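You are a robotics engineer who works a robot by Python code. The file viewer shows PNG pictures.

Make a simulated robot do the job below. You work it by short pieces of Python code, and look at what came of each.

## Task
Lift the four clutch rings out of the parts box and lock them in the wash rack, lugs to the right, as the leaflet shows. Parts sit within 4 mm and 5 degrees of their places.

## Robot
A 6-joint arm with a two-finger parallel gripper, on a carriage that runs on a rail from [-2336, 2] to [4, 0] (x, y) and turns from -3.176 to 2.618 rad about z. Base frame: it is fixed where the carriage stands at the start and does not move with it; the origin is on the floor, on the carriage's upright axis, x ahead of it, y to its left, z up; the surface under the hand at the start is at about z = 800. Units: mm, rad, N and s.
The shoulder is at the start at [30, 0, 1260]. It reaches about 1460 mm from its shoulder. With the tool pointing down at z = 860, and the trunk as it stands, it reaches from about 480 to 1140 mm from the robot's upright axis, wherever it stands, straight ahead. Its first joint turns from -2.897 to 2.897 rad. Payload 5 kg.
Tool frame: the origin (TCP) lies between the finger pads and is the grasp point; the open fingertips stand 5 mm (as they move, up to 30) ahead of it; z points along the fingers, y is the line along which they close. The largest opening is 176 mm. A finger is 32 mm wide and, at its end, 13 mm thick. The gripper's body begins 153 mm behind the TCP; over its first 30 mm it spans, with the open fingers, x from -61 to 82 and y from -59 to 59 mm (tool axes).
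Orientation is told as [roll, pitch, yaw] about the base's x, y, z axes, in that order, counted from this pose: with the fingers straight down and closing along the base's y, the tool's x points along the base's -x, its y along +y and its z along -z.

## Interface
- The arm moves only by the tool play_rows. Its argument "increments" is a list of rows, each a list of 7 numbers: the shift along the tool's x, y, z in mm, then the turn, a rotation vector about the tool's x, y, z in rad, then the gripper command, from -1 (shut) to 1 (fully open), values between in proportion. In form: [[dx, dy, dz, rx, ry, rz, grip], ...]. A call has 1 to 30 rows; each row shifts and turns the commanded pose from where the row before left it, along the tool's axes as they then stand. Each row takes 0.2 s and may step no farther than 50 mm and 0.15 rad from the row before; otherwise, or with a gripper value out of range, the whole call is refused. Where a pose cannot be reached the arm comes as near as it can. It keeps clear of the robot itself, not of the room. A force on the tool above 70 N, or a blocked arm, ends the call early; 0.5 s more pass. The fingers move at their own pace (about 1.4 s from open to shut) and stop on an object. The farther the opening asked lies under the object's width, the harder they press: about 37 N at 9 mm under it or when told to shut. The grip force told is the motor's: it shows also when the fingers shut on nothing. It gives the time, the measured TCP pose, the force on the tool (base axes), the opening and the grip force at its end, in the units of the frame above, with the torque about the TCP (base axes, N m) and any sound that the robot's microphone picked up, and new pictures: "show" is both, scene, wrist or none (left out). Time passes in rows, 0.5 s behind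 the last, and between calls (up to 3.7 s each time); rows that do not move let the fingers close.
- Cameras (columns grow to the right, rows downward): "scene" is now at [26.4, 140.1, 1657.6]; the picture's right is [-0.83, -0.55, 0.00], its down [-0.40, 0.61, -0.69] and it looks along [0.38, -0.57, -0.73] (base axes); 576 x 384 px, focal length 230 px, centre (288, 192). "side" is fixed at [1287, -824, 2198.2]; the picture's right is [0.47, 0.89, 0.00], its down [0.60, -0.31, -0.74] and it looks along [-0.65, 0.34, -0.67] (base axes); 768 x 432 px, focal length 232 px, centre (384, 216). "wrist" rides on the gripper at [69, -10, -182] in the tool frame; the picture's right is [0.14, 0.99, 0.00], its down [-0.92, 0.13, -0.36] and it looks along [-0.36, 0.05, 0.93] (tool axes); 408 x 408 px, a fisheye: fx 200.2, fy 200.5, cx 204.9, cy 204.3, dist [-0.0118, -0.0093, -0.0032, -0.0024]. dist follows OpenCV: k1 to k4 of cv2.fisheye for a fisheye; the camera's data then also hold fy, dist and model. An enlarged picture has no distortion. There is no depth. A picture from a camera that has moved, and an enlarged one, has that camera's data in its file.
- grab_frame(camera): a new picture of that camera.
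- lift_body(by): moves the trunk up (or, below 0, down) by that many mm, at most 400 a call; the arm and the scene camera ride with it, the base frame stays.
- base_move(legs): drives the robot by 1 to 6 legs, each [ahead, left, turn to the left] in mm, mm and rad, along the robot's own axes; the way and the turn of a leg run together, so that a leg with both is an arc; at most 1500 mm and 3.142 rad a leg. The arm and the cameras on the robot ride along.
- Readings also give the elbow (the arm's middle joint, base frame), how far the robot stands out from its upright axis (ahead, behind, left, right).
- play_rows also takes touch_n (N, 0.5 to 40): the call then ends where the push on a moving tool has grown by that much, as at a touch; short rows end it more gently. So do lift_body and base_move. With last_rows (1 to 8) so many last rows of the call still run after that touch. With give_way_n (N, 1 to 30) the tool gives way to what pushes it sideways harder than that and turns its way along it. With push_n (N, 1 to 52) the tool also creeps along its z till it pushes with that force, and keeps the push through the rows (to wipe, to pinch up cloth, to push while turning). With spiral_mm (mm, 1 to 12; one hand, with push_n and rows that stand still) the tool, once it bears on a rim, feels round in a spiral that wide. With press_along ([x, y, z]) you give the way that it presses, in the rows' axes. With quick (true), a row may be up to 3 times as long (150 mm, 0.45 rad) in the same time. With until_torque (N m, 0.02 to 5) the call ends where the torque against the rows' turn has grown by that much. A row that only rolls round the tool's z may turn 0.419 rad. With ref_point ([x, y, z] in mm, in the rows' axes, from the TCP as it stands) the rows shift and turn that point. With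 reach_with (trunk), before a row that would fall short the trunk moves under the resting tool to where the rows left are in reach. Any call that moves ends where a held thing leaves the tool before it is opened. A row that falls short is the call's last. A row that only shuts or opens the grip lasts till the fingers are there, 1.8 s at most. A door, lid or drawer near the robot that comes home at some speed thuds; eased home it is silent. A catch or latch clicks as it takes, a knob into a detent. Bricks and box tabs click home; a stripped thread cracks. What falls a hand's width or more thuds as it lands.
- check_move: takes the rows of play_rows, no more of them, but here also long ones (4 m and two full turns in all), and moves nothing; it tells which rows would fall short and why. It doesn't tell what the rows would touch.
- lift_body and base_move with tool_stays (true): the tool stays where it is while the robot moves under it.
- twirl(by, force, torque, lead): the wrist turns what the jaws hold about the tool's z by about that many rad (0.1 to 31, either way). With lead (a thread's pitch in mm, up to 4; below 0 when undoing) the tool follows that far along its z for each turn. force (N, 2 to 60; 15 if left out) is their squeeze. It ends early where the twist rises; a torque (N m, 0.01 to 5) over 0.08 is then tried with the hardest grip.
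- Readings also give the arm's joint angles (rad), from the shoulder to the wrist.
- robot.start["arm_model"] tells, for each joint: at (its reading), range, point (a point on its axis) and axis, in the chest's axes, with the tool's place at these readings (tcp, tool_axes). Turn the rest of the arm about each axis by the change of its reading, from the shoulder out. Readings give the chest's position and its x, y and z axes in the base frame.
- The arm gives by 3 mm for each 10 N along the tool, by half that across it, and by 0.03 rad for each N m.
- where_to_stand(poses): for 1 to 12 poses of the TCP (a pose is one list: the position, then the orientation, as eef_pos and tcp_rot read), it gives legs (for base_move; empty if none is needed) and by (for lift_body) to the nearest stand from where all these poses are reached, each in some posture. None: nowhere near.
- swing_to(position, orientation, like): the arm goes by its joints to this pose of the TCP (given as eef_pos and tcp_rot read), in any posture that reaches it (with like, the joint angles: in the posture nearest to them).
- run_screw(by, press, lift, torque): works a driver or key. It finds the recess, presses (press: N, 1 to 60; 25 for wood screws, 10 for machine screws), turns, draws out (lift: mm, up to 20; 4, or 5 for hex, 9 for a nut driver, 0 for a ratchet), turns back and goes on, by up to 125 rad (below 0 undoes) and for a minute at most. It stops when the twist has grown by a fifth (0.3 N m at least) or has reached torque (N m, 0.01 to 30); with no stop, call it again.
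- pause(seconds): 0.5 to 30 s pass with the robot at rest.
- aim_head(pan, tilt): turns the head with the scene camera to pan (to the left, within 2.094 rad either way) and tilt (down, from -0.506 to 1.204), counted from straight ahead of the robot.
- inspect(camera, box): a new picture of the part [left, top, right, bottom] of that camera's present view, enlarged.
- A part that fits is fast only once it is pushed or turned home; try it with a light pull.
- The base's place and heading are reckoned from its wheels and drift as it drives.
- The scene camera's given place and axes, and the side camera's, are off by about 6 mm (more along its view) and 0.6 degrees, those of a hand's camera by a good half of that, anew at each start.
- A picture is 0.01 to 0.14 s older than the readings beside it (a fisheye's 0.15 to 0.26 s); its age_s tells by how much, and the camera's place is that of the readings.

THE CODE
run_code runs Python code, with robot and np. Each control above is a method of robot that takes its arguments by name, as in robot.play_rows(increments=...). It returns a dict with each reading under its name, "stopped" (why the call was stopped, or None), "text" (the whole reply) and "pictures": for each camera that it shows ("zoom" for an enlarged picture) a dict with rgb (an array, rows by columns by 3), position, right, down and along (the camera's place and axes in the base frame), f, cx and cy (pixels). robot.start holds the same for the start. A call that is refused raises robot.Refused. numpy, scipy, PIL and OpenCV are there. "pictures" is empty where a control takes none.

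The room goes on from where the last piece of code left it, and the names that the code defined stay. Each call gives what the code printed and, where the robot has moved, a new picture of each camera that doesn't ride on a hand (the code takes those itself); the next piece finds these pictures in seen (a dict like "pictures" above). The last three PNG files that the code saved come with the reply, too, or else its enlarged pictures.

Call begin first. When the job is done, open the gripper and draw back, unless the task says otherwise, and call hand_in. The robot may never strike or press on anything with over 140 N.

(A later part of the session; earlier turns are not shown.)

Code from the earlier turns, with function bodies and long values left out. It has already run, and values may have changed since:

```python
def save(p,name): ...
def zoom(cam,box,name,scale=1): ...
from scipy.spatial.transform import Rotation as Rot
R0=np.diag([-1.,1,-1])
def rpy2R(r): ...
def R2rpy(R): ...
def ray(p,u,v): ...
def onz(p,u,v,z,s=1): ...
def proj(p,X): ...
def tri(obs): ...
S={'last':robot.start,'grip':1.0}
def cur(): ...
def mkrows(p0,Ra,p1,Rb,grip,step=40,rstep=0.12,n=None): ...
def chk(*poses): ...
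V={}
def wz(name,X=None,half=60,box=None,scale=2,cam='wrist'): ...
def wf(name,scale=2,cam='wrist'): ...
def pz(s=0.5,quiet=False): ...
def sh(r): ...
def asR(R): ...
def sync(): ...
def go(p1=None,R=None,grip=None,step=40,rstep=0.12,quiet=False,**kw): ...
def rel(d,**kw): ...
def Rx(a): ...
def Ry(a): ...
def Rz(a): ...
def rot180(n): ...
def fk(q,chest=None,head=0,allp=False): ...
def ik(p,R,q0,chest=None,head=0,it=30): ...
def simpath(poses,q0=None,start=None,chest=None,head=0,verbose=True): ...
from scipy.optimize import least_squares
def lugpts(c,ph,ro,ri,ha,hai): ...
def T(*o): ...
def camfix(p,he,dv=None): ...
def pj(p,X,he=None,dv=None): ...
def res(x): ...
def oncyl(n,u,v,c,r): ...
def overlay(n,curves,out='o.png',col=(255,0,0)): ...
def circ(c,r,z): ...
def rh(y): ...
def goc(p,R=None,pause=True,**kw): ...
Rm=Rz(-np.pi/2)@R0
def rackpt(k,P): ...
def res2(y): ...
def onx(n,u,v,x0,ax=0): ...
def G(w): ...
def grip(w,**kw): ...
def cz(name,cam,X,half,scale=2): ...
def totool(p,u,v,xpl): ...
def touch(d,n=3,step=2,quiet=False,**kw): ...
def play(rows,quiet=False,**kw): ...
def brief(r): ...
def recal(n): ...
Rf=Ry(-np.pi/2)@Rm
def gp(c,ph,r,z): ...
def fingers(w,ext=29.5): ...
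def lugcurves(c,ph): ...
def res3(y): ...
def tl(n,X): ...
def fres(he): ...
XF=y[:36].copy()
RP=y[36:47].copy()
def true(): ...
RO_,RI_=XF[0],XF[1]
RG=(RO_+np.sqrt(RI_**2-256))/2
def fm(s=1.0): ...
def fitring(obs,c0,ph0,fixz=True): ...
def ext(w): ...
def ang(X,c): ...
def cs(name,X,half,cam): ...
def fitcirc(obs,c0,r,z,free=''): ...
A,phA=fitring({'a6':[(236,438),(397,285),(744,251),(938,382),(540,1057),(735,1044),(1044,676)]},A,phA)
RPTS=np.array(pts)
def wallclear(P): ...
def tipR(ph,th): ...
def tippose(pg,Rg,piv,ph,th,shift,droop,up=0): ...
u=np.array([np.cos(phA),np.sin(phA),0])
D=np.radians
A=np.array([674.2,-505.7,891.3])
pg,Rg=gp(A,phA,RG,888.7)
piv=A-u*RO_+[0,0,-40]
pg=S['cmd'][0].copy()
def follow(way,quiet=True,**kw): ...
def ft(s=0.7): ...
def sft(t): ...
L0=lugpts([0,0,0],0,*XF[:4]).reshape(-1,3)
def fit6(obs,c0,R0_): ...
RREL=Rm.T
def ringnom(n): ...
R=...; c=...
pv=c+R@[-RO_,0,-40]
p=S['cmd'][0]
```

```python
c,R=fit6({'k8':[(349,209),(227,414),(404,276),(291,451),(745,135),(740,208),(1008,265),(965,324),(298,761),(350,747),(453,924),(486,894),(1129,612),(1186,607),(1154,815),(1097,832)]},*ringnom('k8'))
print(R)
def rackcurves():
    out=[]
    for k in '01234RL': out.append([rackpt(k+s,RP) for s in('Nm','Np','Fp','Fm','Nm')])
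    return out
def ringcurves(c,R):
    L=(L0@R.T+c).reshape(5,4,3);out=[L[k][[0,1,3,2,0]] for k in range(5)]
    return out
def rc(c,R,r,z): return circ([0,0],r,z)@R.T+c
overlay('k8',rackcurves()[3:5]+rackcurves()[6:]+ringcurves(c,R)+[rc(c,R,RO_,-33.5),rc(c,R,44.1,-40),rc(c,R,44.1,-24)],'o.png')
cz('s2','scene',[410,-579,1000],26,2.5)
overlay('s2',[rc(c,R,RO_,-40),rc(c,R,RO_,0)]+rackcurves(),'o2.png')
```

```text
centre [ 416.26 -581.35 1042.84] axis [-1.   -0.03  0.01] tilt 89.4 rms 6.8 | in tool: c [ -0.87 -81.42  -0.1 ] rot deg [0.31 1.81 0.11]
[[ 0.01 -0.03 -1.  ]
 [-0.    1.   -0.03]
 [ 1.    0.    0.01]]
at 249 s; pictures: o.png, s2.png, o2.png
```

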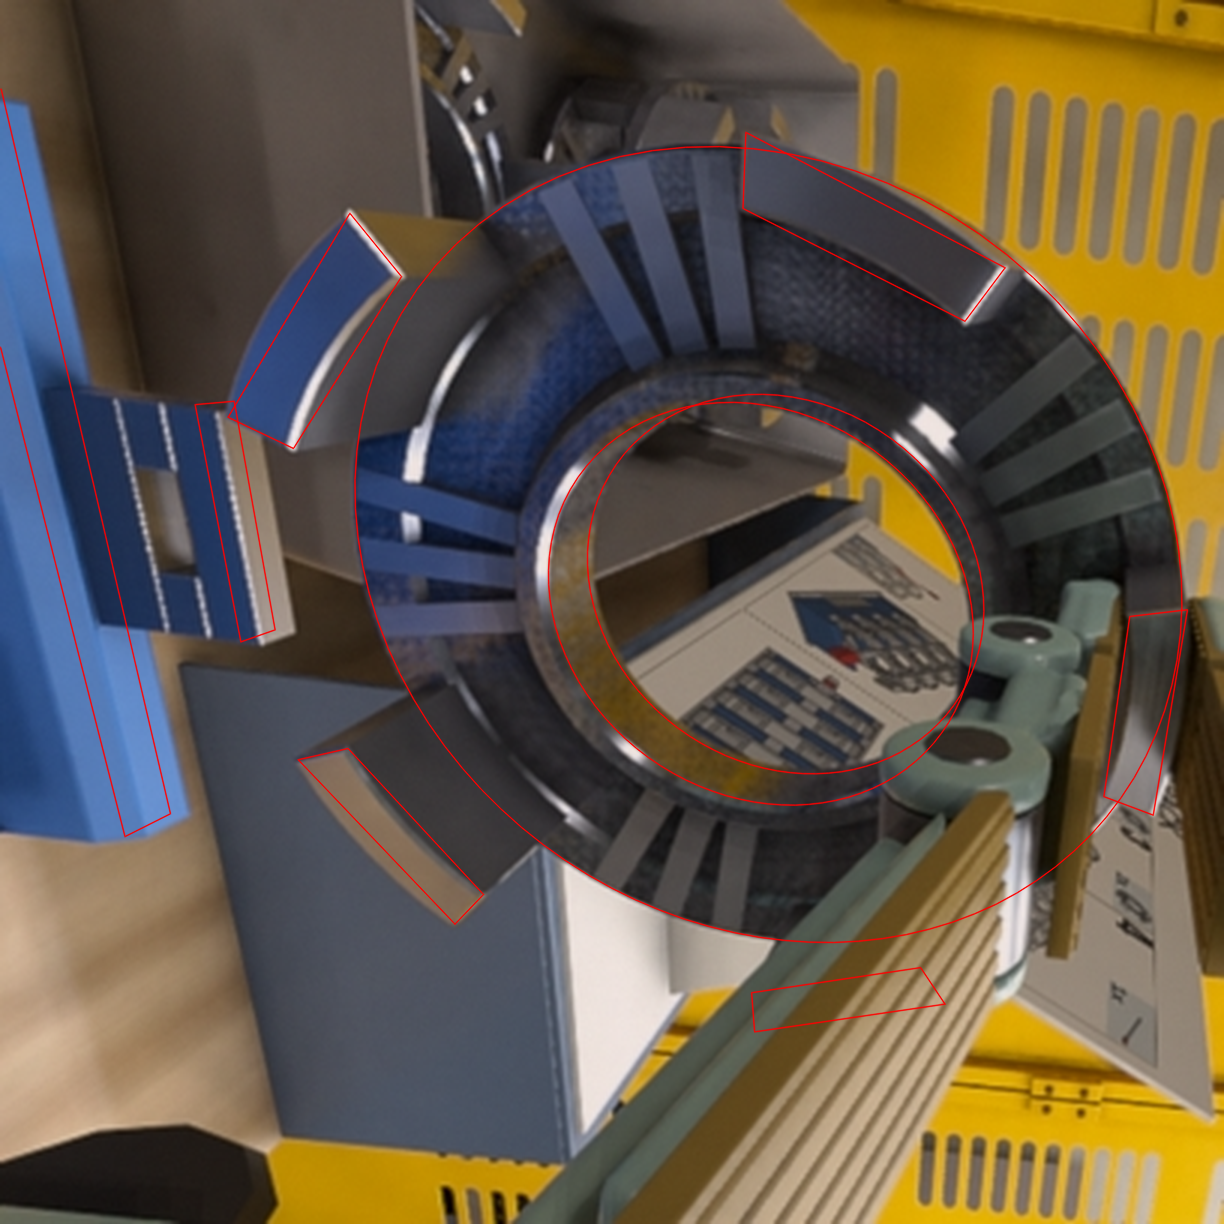

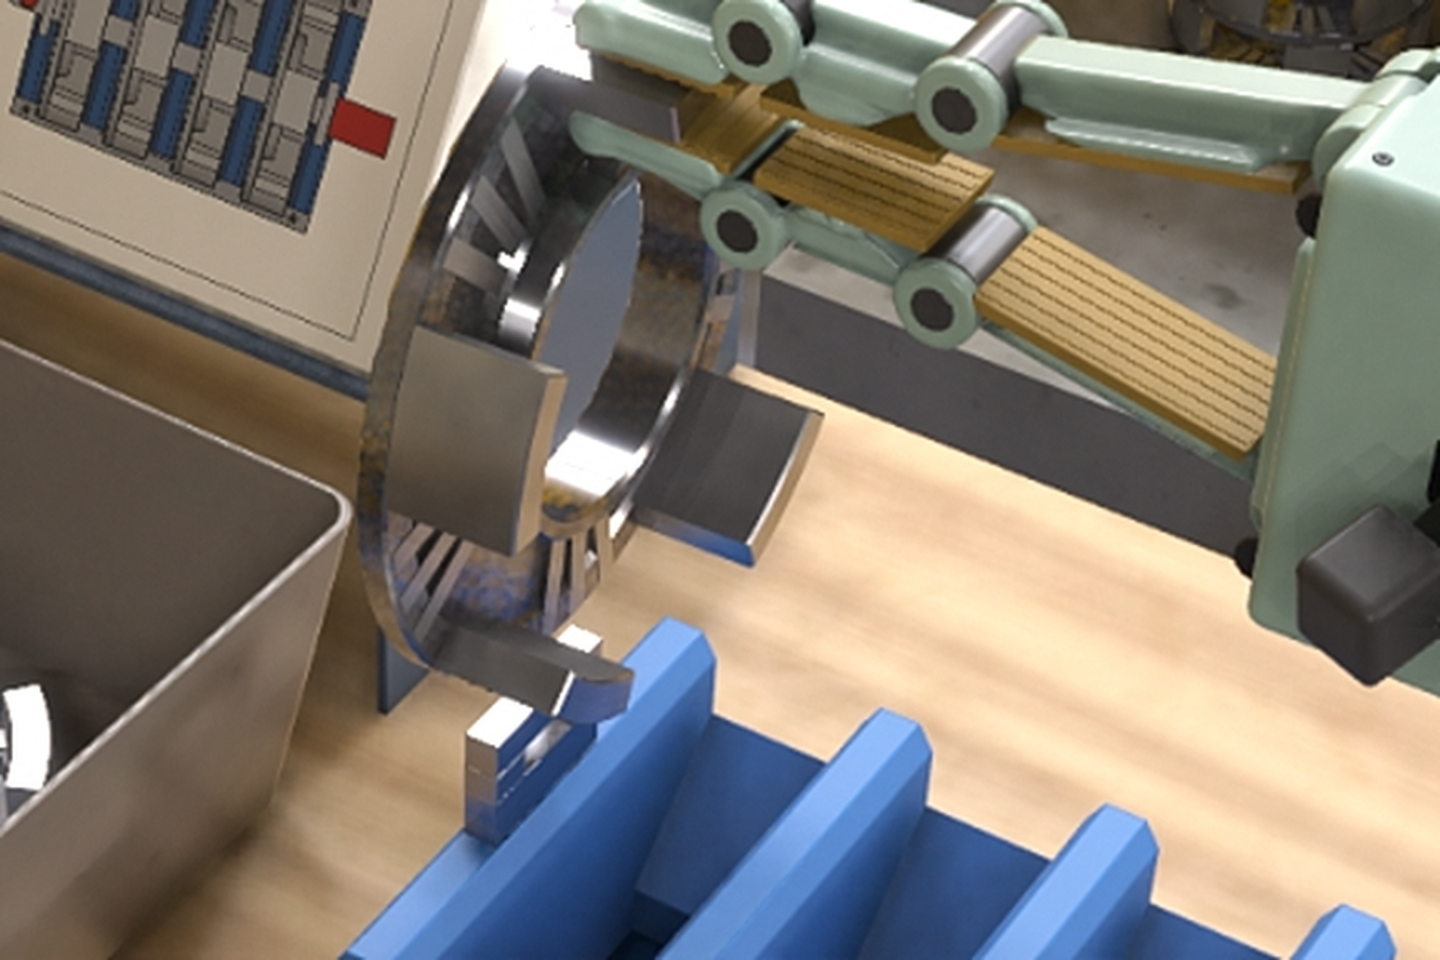

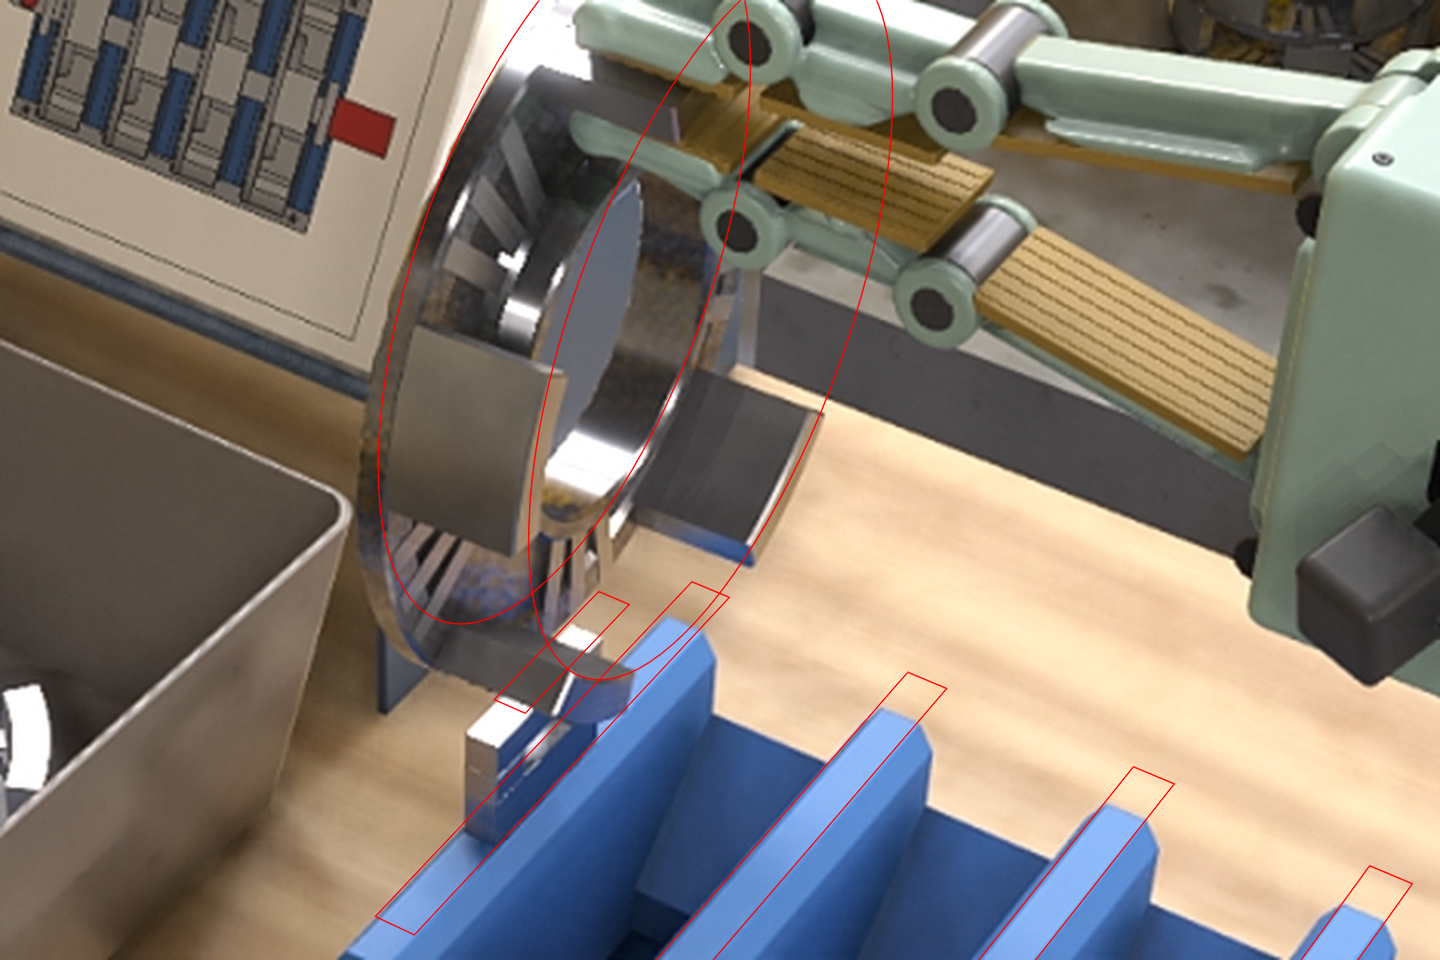

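```python
def pnp(n,obs,sp=(2,2,2,.008,.008,.008)):
    P=np.array([rackpt(k,RP) if isinstance(k,str) else k for k in obs]);U=np.array(list(obs.values()),float)
    s=least_squares(lambda d:np.r_[((pj(V[n],P,None,d)-U)/2).ravel(),d/np.array(sp)],np.zeros(6),x_scale=[1,1,1,.003,.003,.003])
    print('dv',s.x[:3],s.x[3:]*1000,'res',np.round(s.fun[:-6]*2));return s.x
d=pnp('k8',{'LNm':(220,411),'LFm':(260,645),'LFp':(295,634),'4Fm':(143,838),'4Fp':(189,815),'4Np':(28,104)})
def scfix(p,d):
    q=dict(p);Dm=Rot.from_rotvec(d[3:]).as_matrix();q['position']=p['position']+d[:3]
    for k in('right','down','along'):q[k]=Dm@p[k]
    return q
so={'4Fp':(668,617),'4Fm':(704,632),'3Fp':(883,709),'3Fm':(920,724),'2Fp':(1107,804),'2Fm':(1147,820),'1Fp':(1346,905),'1Fm':(1386,921),'LNp':(467,733),'LNm':(497,746),'LFp':(573,626),'LFm':(602,638)}
P=np.array([rackpt(k,RP) for k in so]);U=np.array(list(so.values()),float)
s=least_squares(lambda d:np.r_[((((proj(scfix(V['s2'],d),P)+.5)*2.5-.5)-U)/2).ravel(),d/[6,6,6,.01,.01,.01]],np.zeros(6),x_scale=[1,1,1,.001,.001,.001]);SD=s.x;print(SD[:3],SD[3:]*1000,np.round(s.fun[:-6]*2))
def sz(name,X,half,scale=2.5):
    p=cz(name,'scene',X,half,scale);V[name]=scfix(p,SD);return V[name]
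Rp=Rz(-0.028)@Ry(-0.005)@Rf
follow([([400,-579.7,1100],Rp),([400,-579.7,1068],Rp)],step=6);ft()
wz('k9',S['cmd'][0]+S['cmd'][1]@[0,-RG-15,0],85,scale=3)
sz('s3',[415,-579,945],28)
```

```text
dv [-1.88  0.55 -1.45] [1.18 3.42 3.64] res [-2.  1.  0.  1. -1. -0.  2. -0. -0.  0.  2. -1.]
[-1.98 -3.95 -2.86] [-10.12  -0.12   1.11] [-1. -1. -0.  0. -1. -1.  1.  0.  1. -0.  1.  1. -2. -1.  0.  1. -0.  0.  1.  1. -0. -1.  1.  1.]
  F [ -0.3  -0.4 -19.9] Ftool [ -0.49 -19.9   -0.35] Ttool [ 0.6  -0.01 -0.02] open 13.6 err [ 1.3 -0.1  0.3] [2. 3. 4.]
at 253 s; pictures: scene, side, k9.png, s3.png
```

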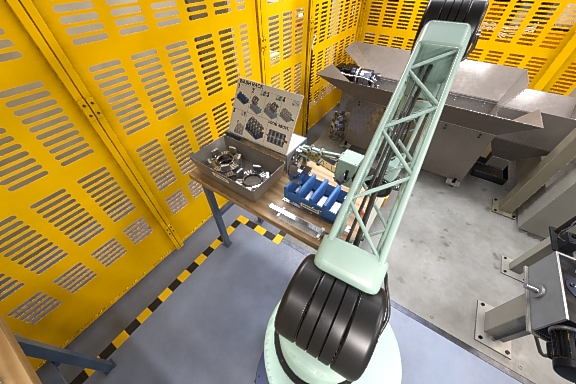

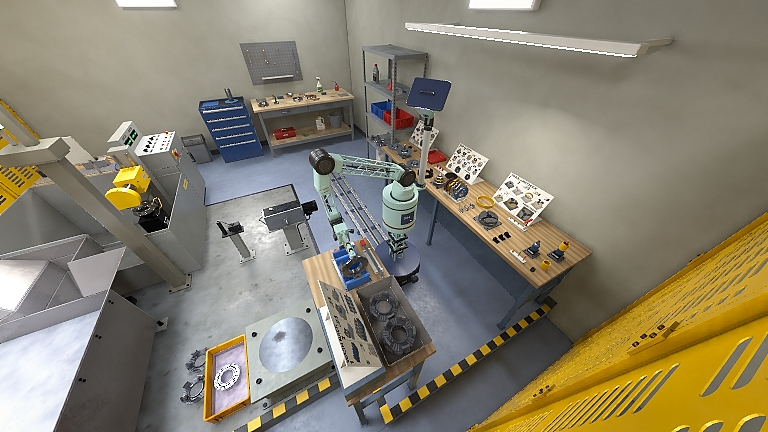

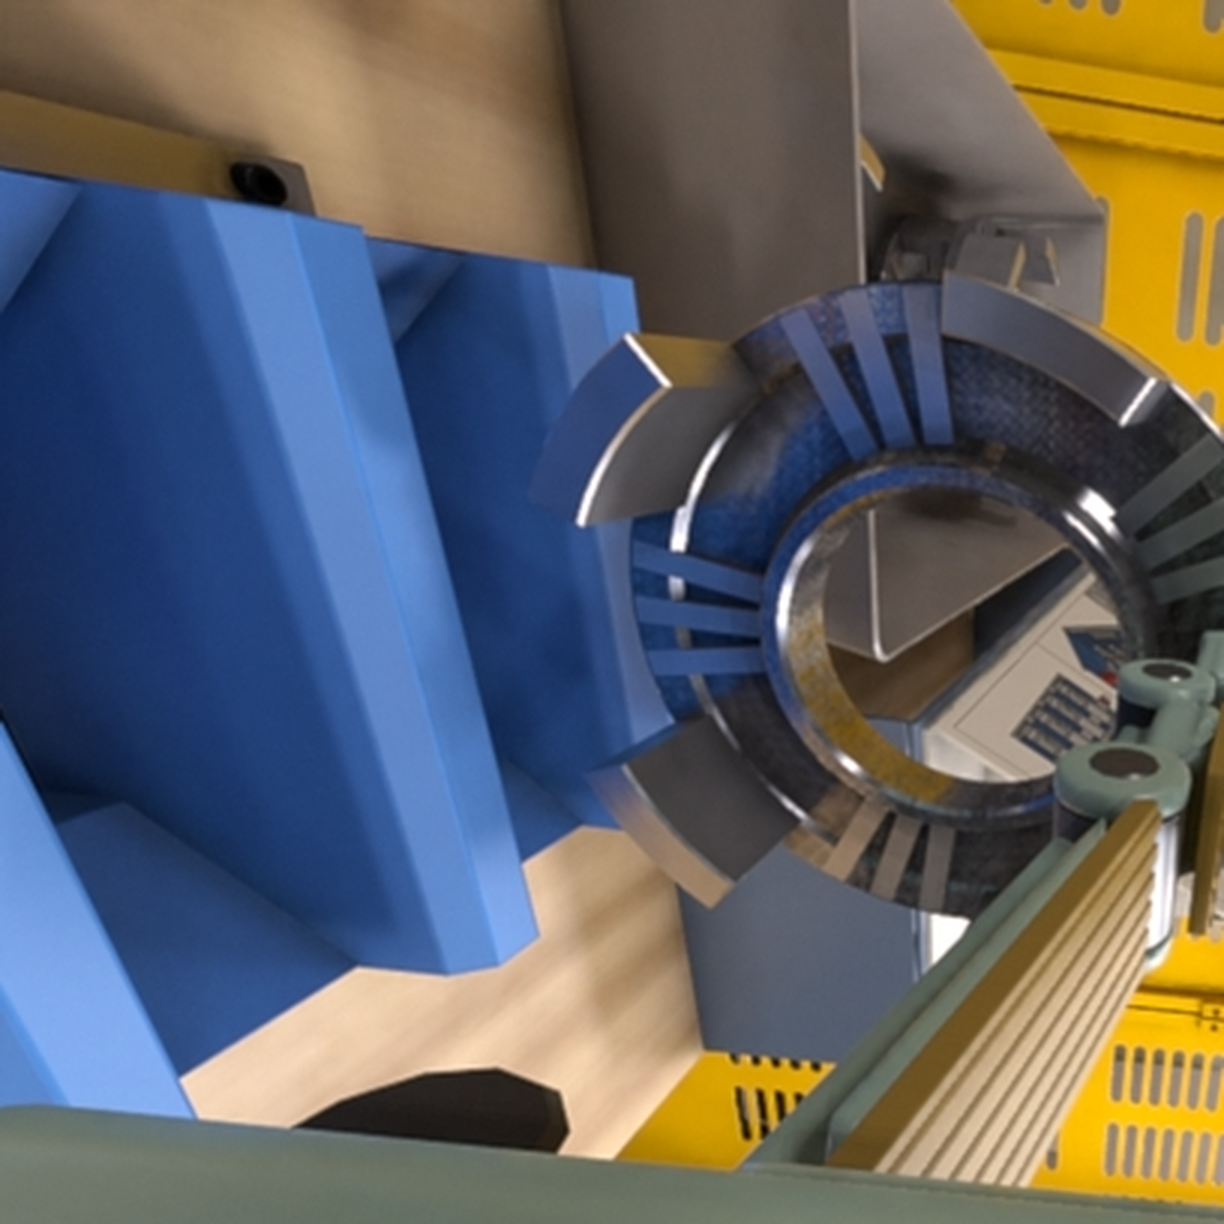

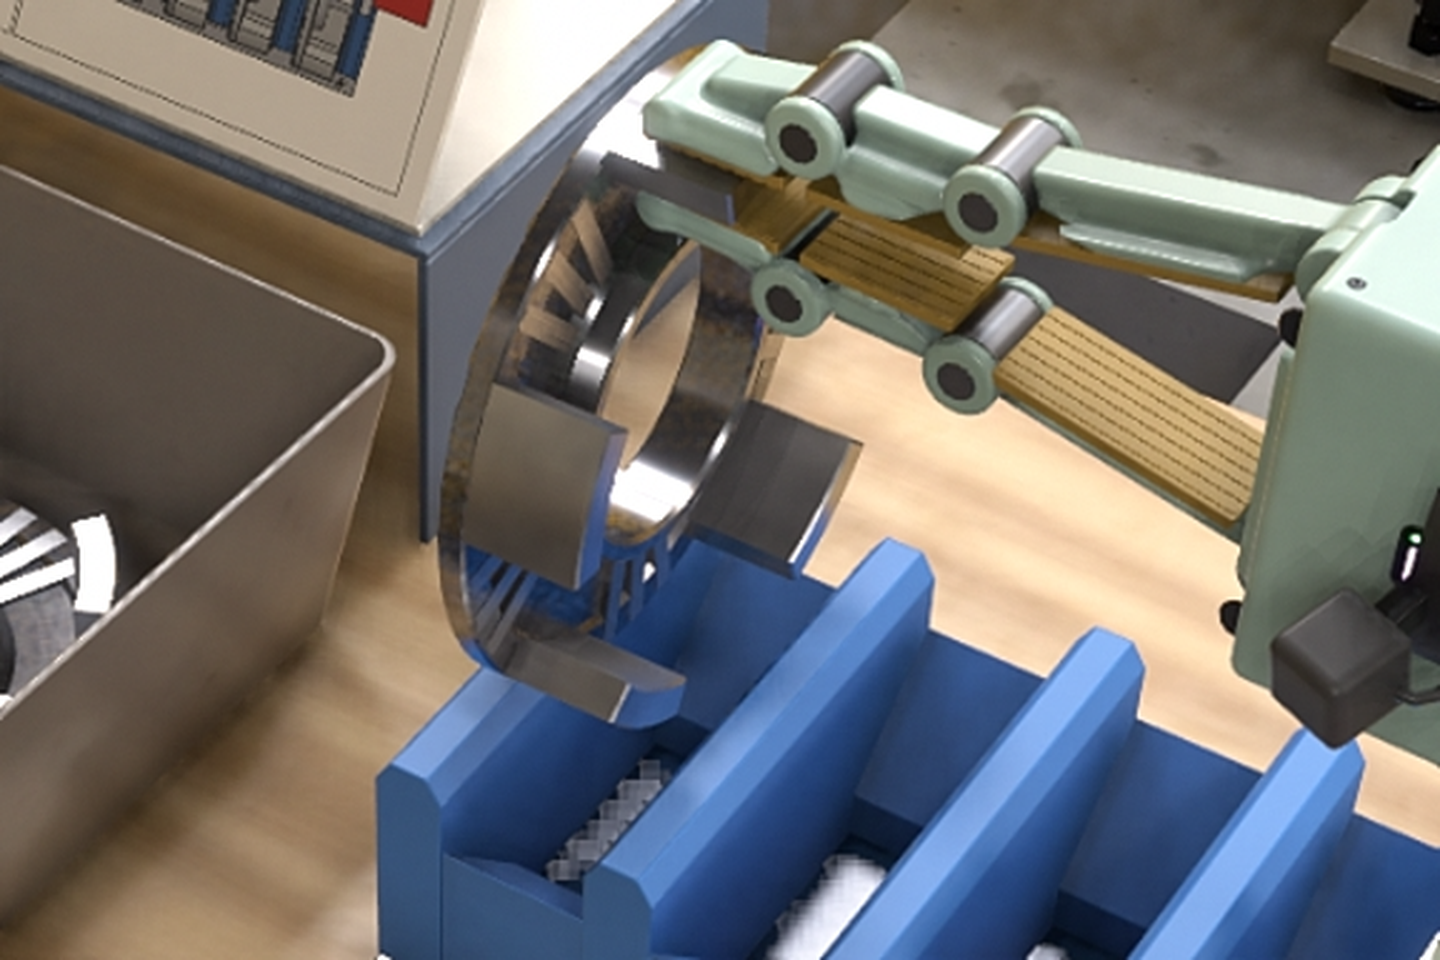

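```python
V['k9']['dv']=pnp('k9',{'3Nm':(291,214),'3Np':(361,227),'3Fm':(497,965),'3Fp':(539,935),'4Np':(633,277),'4Nm':(598,272)})
V['s3']['cam']='scene'
K9=[(626,334),(671,386),(582,526),(945,272),(942,331),(1158,378),(1123,425),(583,773),(625,764),(711,908),(738,881)]
c,R=fit6({'k9':K9},*ringnom('k9'));print(np.round(R,3).tolist())
c,R=fit6({'k9':K9,'s3':[(613,432),(577,588),(863,443),(612,722),(629,684),(685,676)]},c,R);print(np.round(R,3).tolist())
overlay('s3',[rc(c,R,RO_,-40),rc(c,R,RO_,-33.5)]+ringcurves(c,R)+rackcurves(),'o2.png')
print('slot edges',[onx('s3',u,v,RP[1]+RP[6]/2,1) if 0 else (lambda p,d:(p['position']+d*(RP[1]+RP[6]/2-p['position'][1])/d[1]))(V['s3'],ray(V['s3'],(u+.5)/2.5-.5,(v+.5)/2.5-.5)) for u,v in[(442,810),(442,853),(584,876),(583,918),(653,904)]])
```

```text
dv [-2.17  1.06  0.02] [-2.92  3.65 -2.72] res [-2. -1.  2. -0.  1.  0. -0.  0.  0.  2. -0.  0.]
centre [ 398.69 -580.54  986.22] axis [-1.   -0.01  0.01] tilt 89.6 rms 1.7 | in tool: c [ -0.4  -82.09  -3.  ] rot deg [0.62 2.06 0.07]
[[0.007, -0.011, -1.0], [-0.005, 1.0, -0.011], [1.0, 0.005, 0.007]]
centre [ 398.81 -580.44  985.93] axis [-1.   -0.01  0.  ] tilt 89.8 rms 1.9 | in tool: c [ -0.29 -82.38  -2.88] rot deg [ 0.39  1.79 -0.01]
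[[0.004, -0.006, -1.0], [-0.004, 1.0, -0.006], [1.0, 0.004, 0.003]]
slot edges [array([ 444.21, -500.38,  878.9 ]), array([ 444.11, -500.38,  861.8 ]), array([ 397.85, -500.38,  879.67]), array([ 397.57, -500.38,  863.07]), array([ 375.96, -500.38,  881.59])]
at 253 s; pictures: o2.png
```

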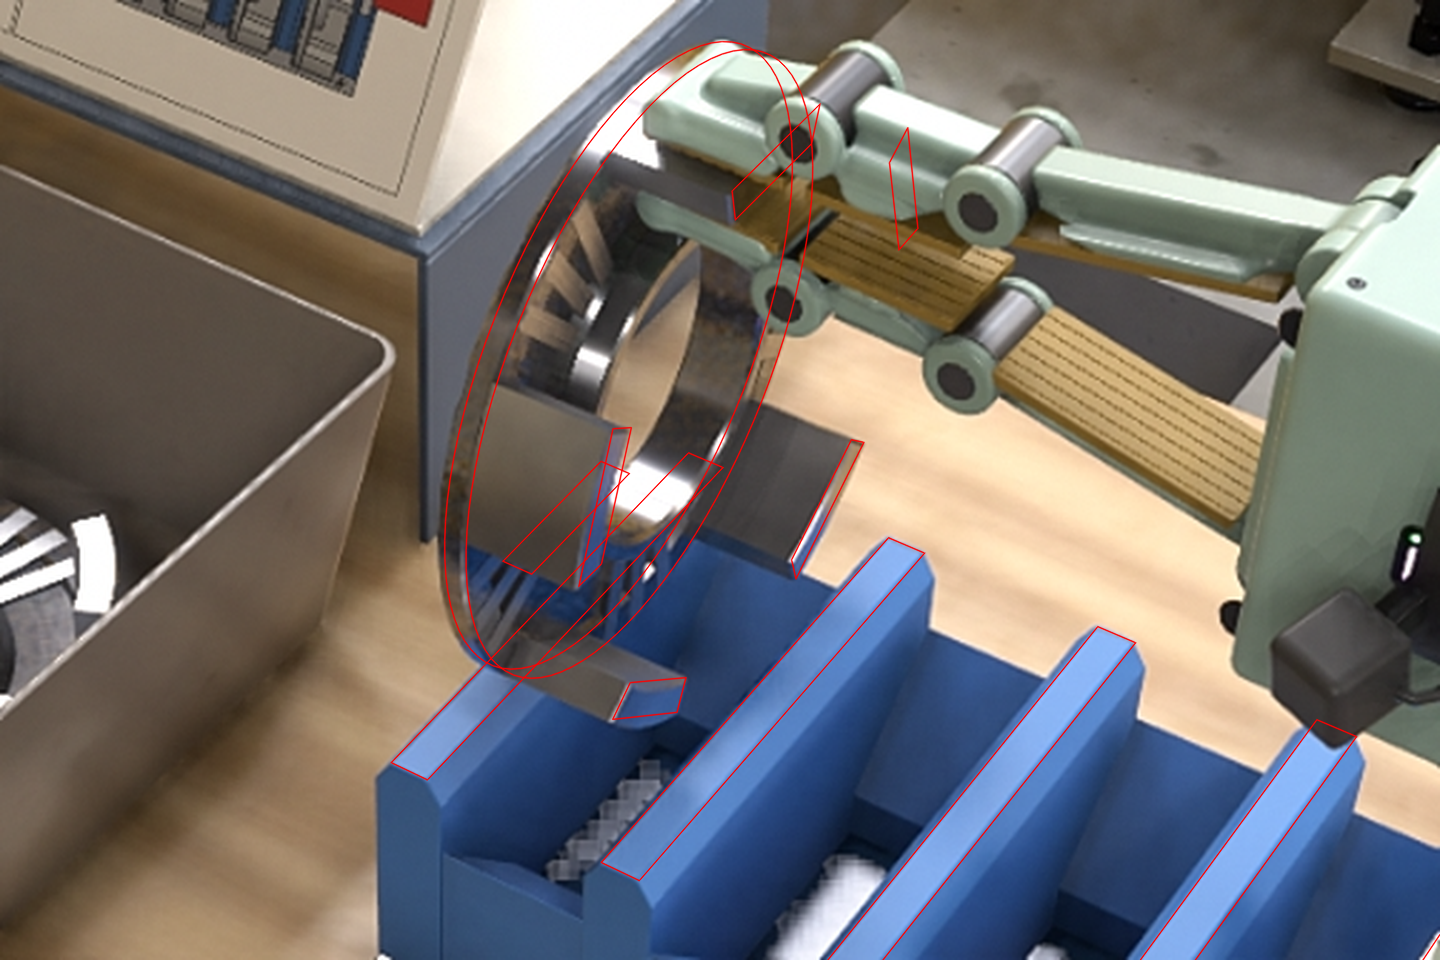

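```python
Rp=Rz(-0.006)@Ry(-0.003)@Rp
follow([([401.5,-579.2,1066],Rp)]);ft()
r=touch([0,0,-66],6,3);ft()
if not r['stopped']:
    r=touch([0,0,-16],6,1);ft()
print(S['cmd'][0]);sz('s3',[380,-579,925],36)
```

```text
F [  0.5  -0.8 -18.4] Ftool [ -0.82 -18.4    0.45] Ttool [ 0.6  -0.01 -0.02] open 13.6 err [ 1.3 -0.6  0.3] [4. 3. 2.]
t 259.6 pos [402.2, -578.3, 1000.0] err [0.7 0.9 0. ] [2. 4. 3.] F [-0.1, 0.2, -20.2] T [0.05, 0.67, 0.03] open 13.6 gf 37.0 stop None
  F [ -0.2   0.  -20.4] Ftool [ -0.01 -20.4   -0.29] Ttool [ 0.56  0.   -0.01] open 13.6 err [ 0.9  0.6 -0.3] [ 4.  3. -0.]
t 263.1 pos [402.6, -580.1, 990.9] err [ 1.1 -0.9  0.1] [3. 2. 7.] F [-0.2, 2.2, -16.5] T [0.11, 0.46, 0.08] open 13.6 gf 37.3 stop stopped in row 12: the force on the tool changed by as much as was ask
  F [ -0.5   2.4 -16.4] Ftool [  2.35 -16.4   -0.71] Ttool [0.51 0.1  0.1 ] open 13.6 err [ 1.1 -0.8  0. ] [-0.  3.  2.]
[ 401.5  -579.2   990.78]
at 264 s; pictures: scene, side, s3.png
```

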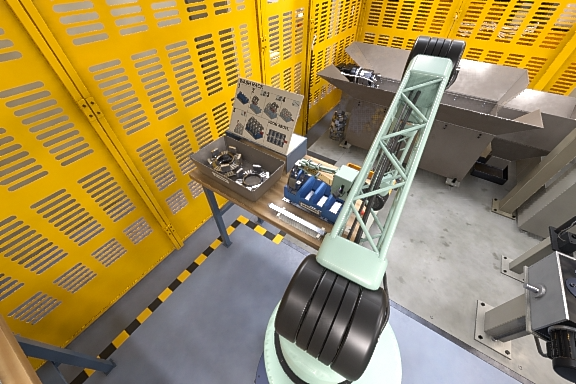

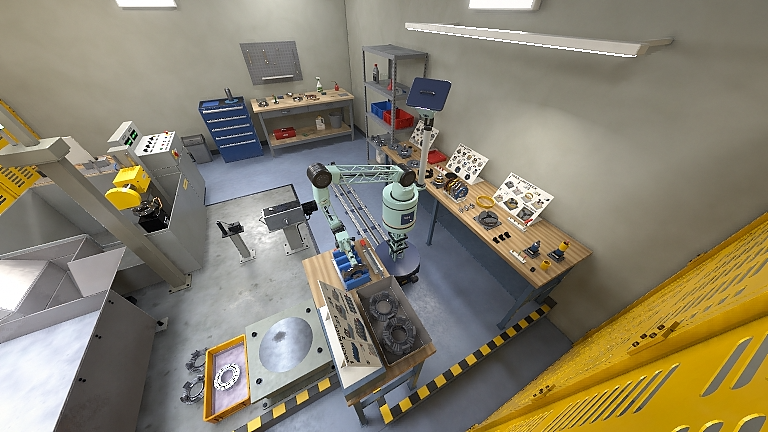

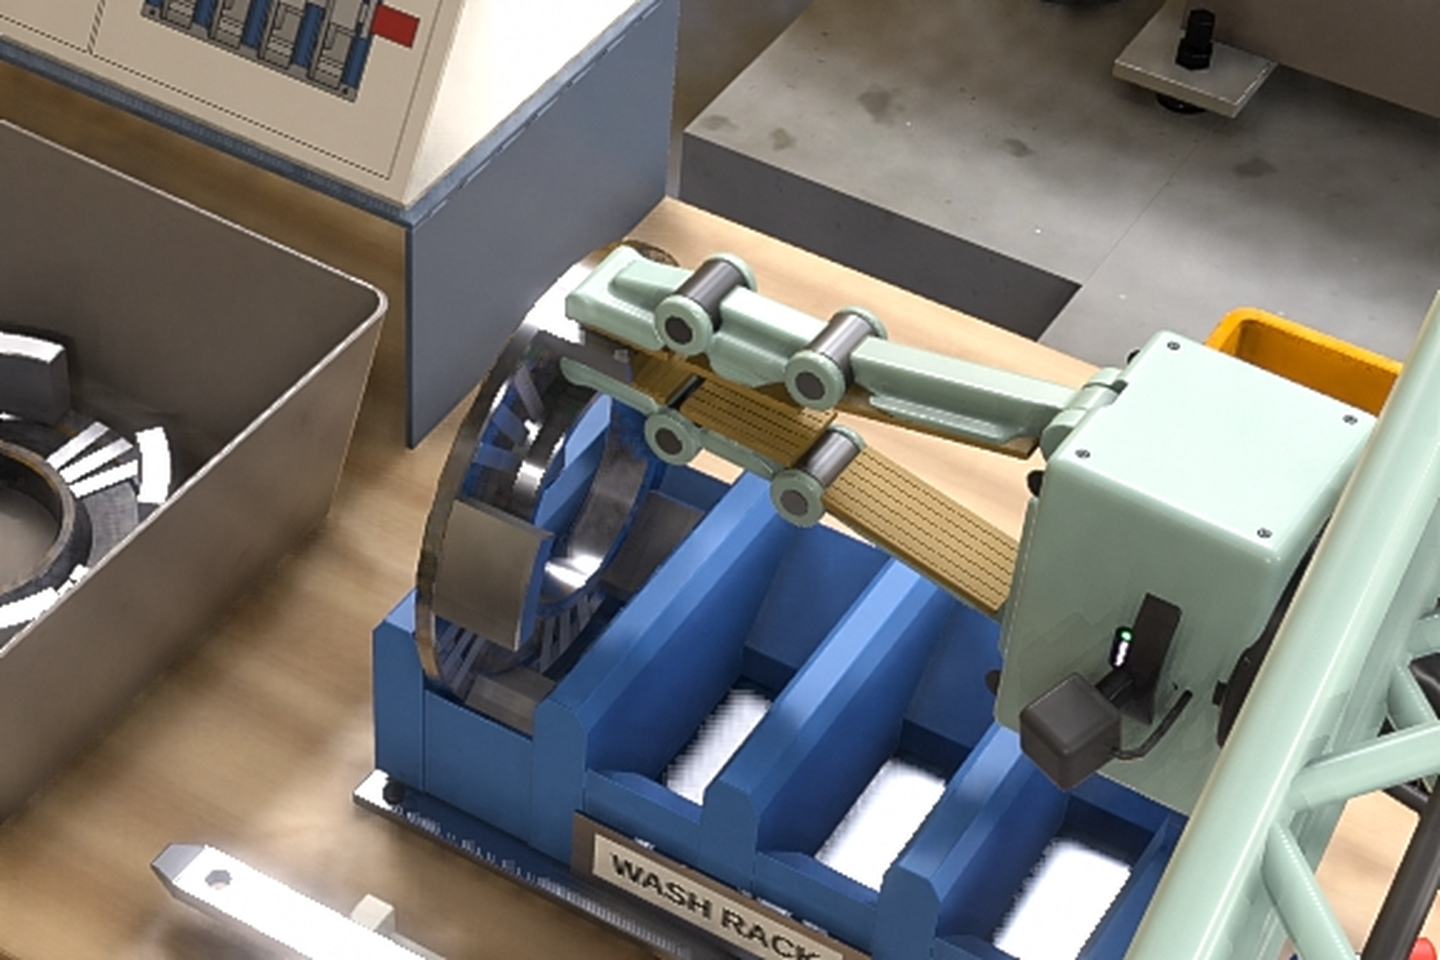

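```python
def settle(maxn=8):
    for i in range(maxn):
        F=np.array(S['last']['wrist_force'])
        if F[2]>-4:break
        rel([np.clip(F[0]*0.12,-.6,.6),np.clip(F[1]*0.2,-.8,.8),-1.0],quiet=True);ft(0.6)
settle()
print(S['cmd'][0])
grip(19);ft();grip(26);ft()
```

```text
F [ -0.1   0.5 -17.5] Ftool [  0.46 -17.5   -0.24] Ttool [0.52 0.08 0.06] open 13.6 err [ 0.5 -0.9  2. ] [1. 2. 2.]
  F [ -0.9   1.6 -11.2] Ftool [  1.55 -11.19  -1.05] Ttool [0.41 0.29 0.18] open 13.6 err [ 0.3 -1.   2.9] [-1.  2.  2.]
  F [-1.1 -2.1 -5.5] Ftool [-2.14 -5.48 -1.11] Ttool [ 0.22 -0.21 -0.09] open 13.6 err [ 1.5 -1.2  3. ] [-6.  2.  1.]
  F [-1.1  1.  -0.7] Ftool [ 0.96 -0.68 -1.14] Ttool [ 0.1  -0.17  0.03] open 13.6 err [ 1.2 -0.8  3.9] [-11.   2.   1.]
[ 401.19 -578.72  986.78]
t 270.1 pos [401.5, -579.0, 990.4] err [ 0.3 -0.3  3.6] [ 3. -5.  3.] F [-1.8, -1.4, 0.4] T [-0.04, -0.03, 0.04] open 19.2 gf 0.0 stop None
    ['mean force: [0.02, 0.22, -3.0]']
  F [0.1 0.3 0. ] Ftool [ 0.3  -0.    0.09] Ttool [-0.    0.   -0.02] open 19.2 err [ 0.3 -0.3  3.2] [-2.  4.  4.]
t 271.4 pos [401.3, -578.8, 990.2] err [ 0.1 -0.1  3.4] [1. 2. 3.] F [-0.6, 0.2, 1.1] T [-0.02, 0.03, -0.03] open 26.2 gf 0.2 stop None
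    ['mean force: [-0.18, -0.13, 0.15]']
  F [-1.1  0.6 -0.2] Ftool [ 0.57 -0.19 -1.12] Ttool [ 0.02 -0.04 -0.02] open 26.2 err [-0.1 -0.1  3.3] [2. 3. 1.]
at 272 s; pictures: scene, side
```

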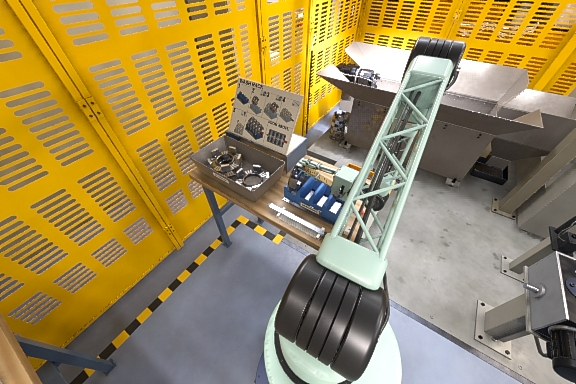

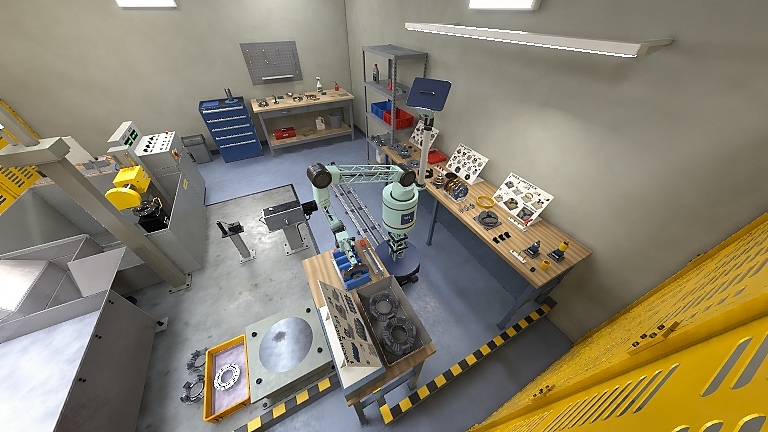

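```python
p=S['cmd'][0].copy()
follow([(p+[-6,0,3.5],Rp),(p+[-42,0,5],Rp)],step=5,quiet=False)
follow([(p+[-55,0,50],Rp)],step=10,quiet=False);pz(0.6,True)
wz('c1',[410,-579.7,930],70,scale=3);sz('s3',[400,-579,910],26)
```

```text
t 274.6 pos [360.6, -578.9, 991.3] err [ 1.4 -0.2 -0.5] [3. 2. 1.] F [0.2, 0.3, -0.6] T [0.01, 0.0, 0.0] open 26.2 gf 0.1 stop None
t 276.0 pos [347.3, -581.7, 1036.8] err [ 1.1 -3.   0. ] [2. 4. 1.] F [0.4, -0.1, 0.2] T [0.0, 0.01, 0.07] open 26.2 gf 0.0 stop None
at 277 s; pictures: scene, side, c1.png, s3.png
```

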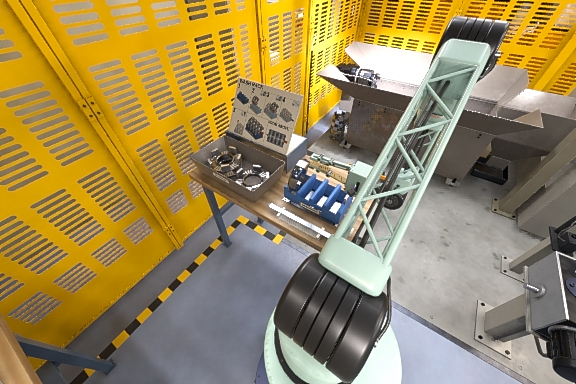

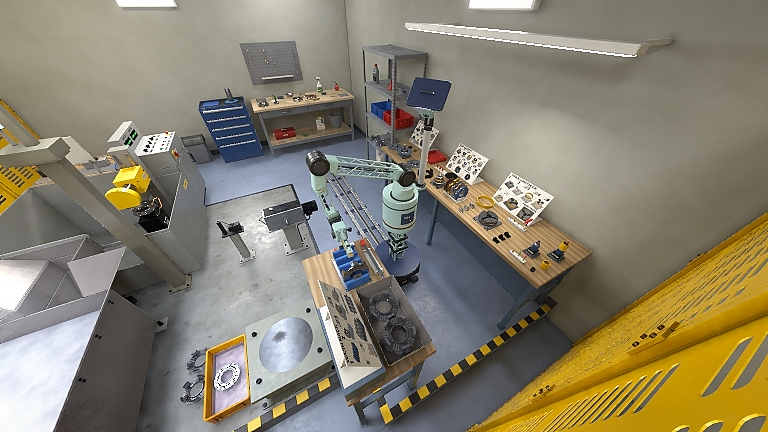

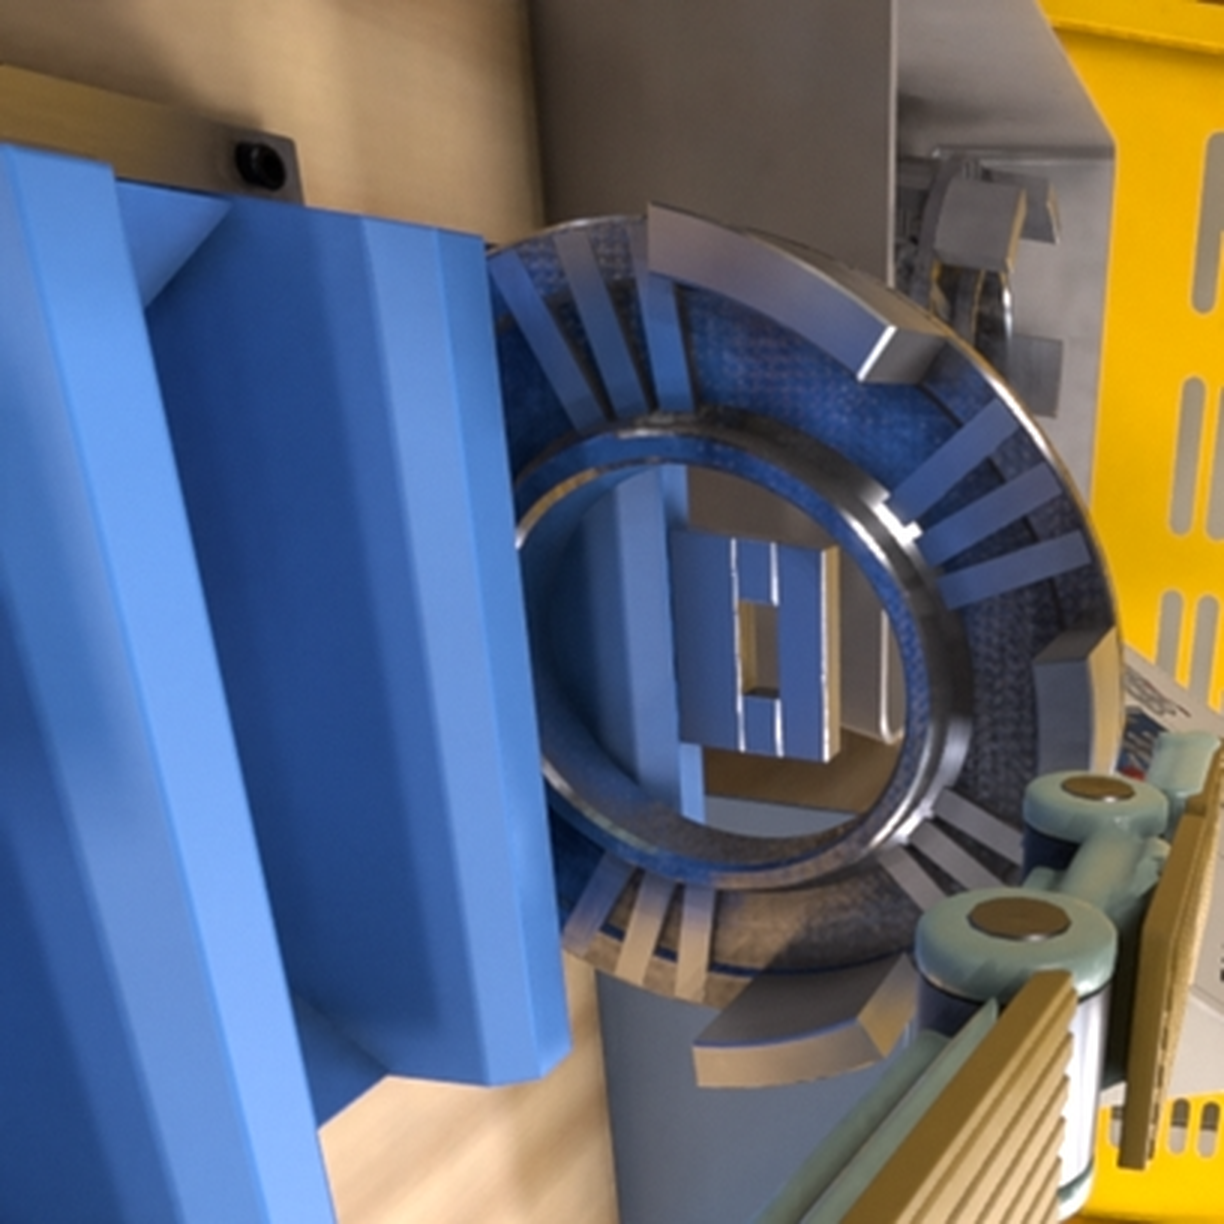

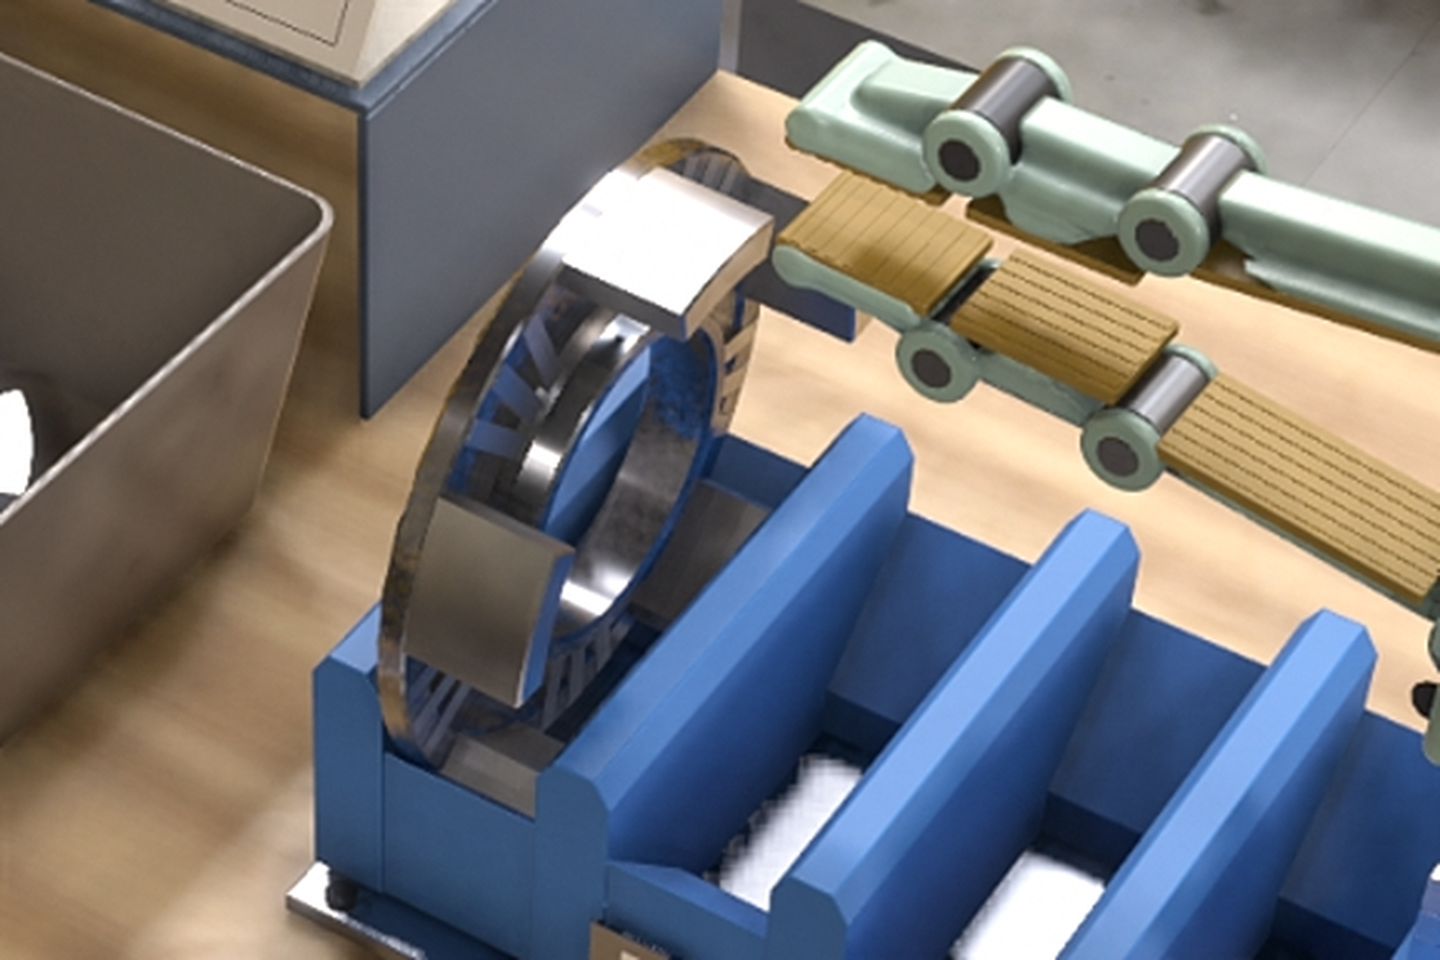

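```python
RSEAT=Rf@RREL
V['c1']['dv']=pnp('c1',{'3Nm':(438,231),'3Np':(485,239),'3Fm':(538,1079),'3Fp':(571,1052),'2Np':(111,166),'LNm':(822,549),'LFm':(829,761),'LNp':(837,546)})
def seatrep(c,R): print('seat: centre',c,'rot deg',np.degrees(Rot.from_matrix(R@RSEAT.T).as_rotvec()))
c,R=fit6({'c1':[(648,202),(648,269),(893,326),(860,380),(1085,663),(1034,664),(696,1084),(694,1047),(882,1059),(857,1021)],'s3':[(684,316),(773,219),(557,548),(518,707),(572,549)]},[400,-579.7,908],RSEAT);seatrep(c,R)
follow([([380,-579,1130],Rf),([560,-520,1130],Ry(-0.8)@Rm),([690,-480,1050],Rz(-1.0)@R0)],step=30,rstep=0.1)
goc([745,-467,950],Rz(-1.08)@R0,grip=G(28))
wz('a8',[675,-504,845],72,scale=3)
```

```text
dv [-2.04  0.37  0.33] [-2.04  3.25 -1.21] res [-1. -2. -0. -1.  2.  1.  1. -2.  0.  1.  2.  3. -4.  2.  1.  1.]
centre [ 398.01 -579.17  907.15] axis [-1.    0.   -0.02] tilt 91.2 rms 2.0 | in tool: c [   1.02 -129.09   48.51] rot deg [-0.77  1.56 -0.  ]
seat: centre [ 398.01 -579.17  907.15] rot deg [ 0.09 -1.18 -0.23]
t 282.6 pos [746.5, -467.5, 949.1] err [ 1.5 -0.5 -0.9] [2. 5. 1.] F [0.4, -0.8, -0.5] T [-0.02, 0.03, 0.06] open 28.1 gf 0.1 stop None
at 283 s; pictures: scene, side, a8.png
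```

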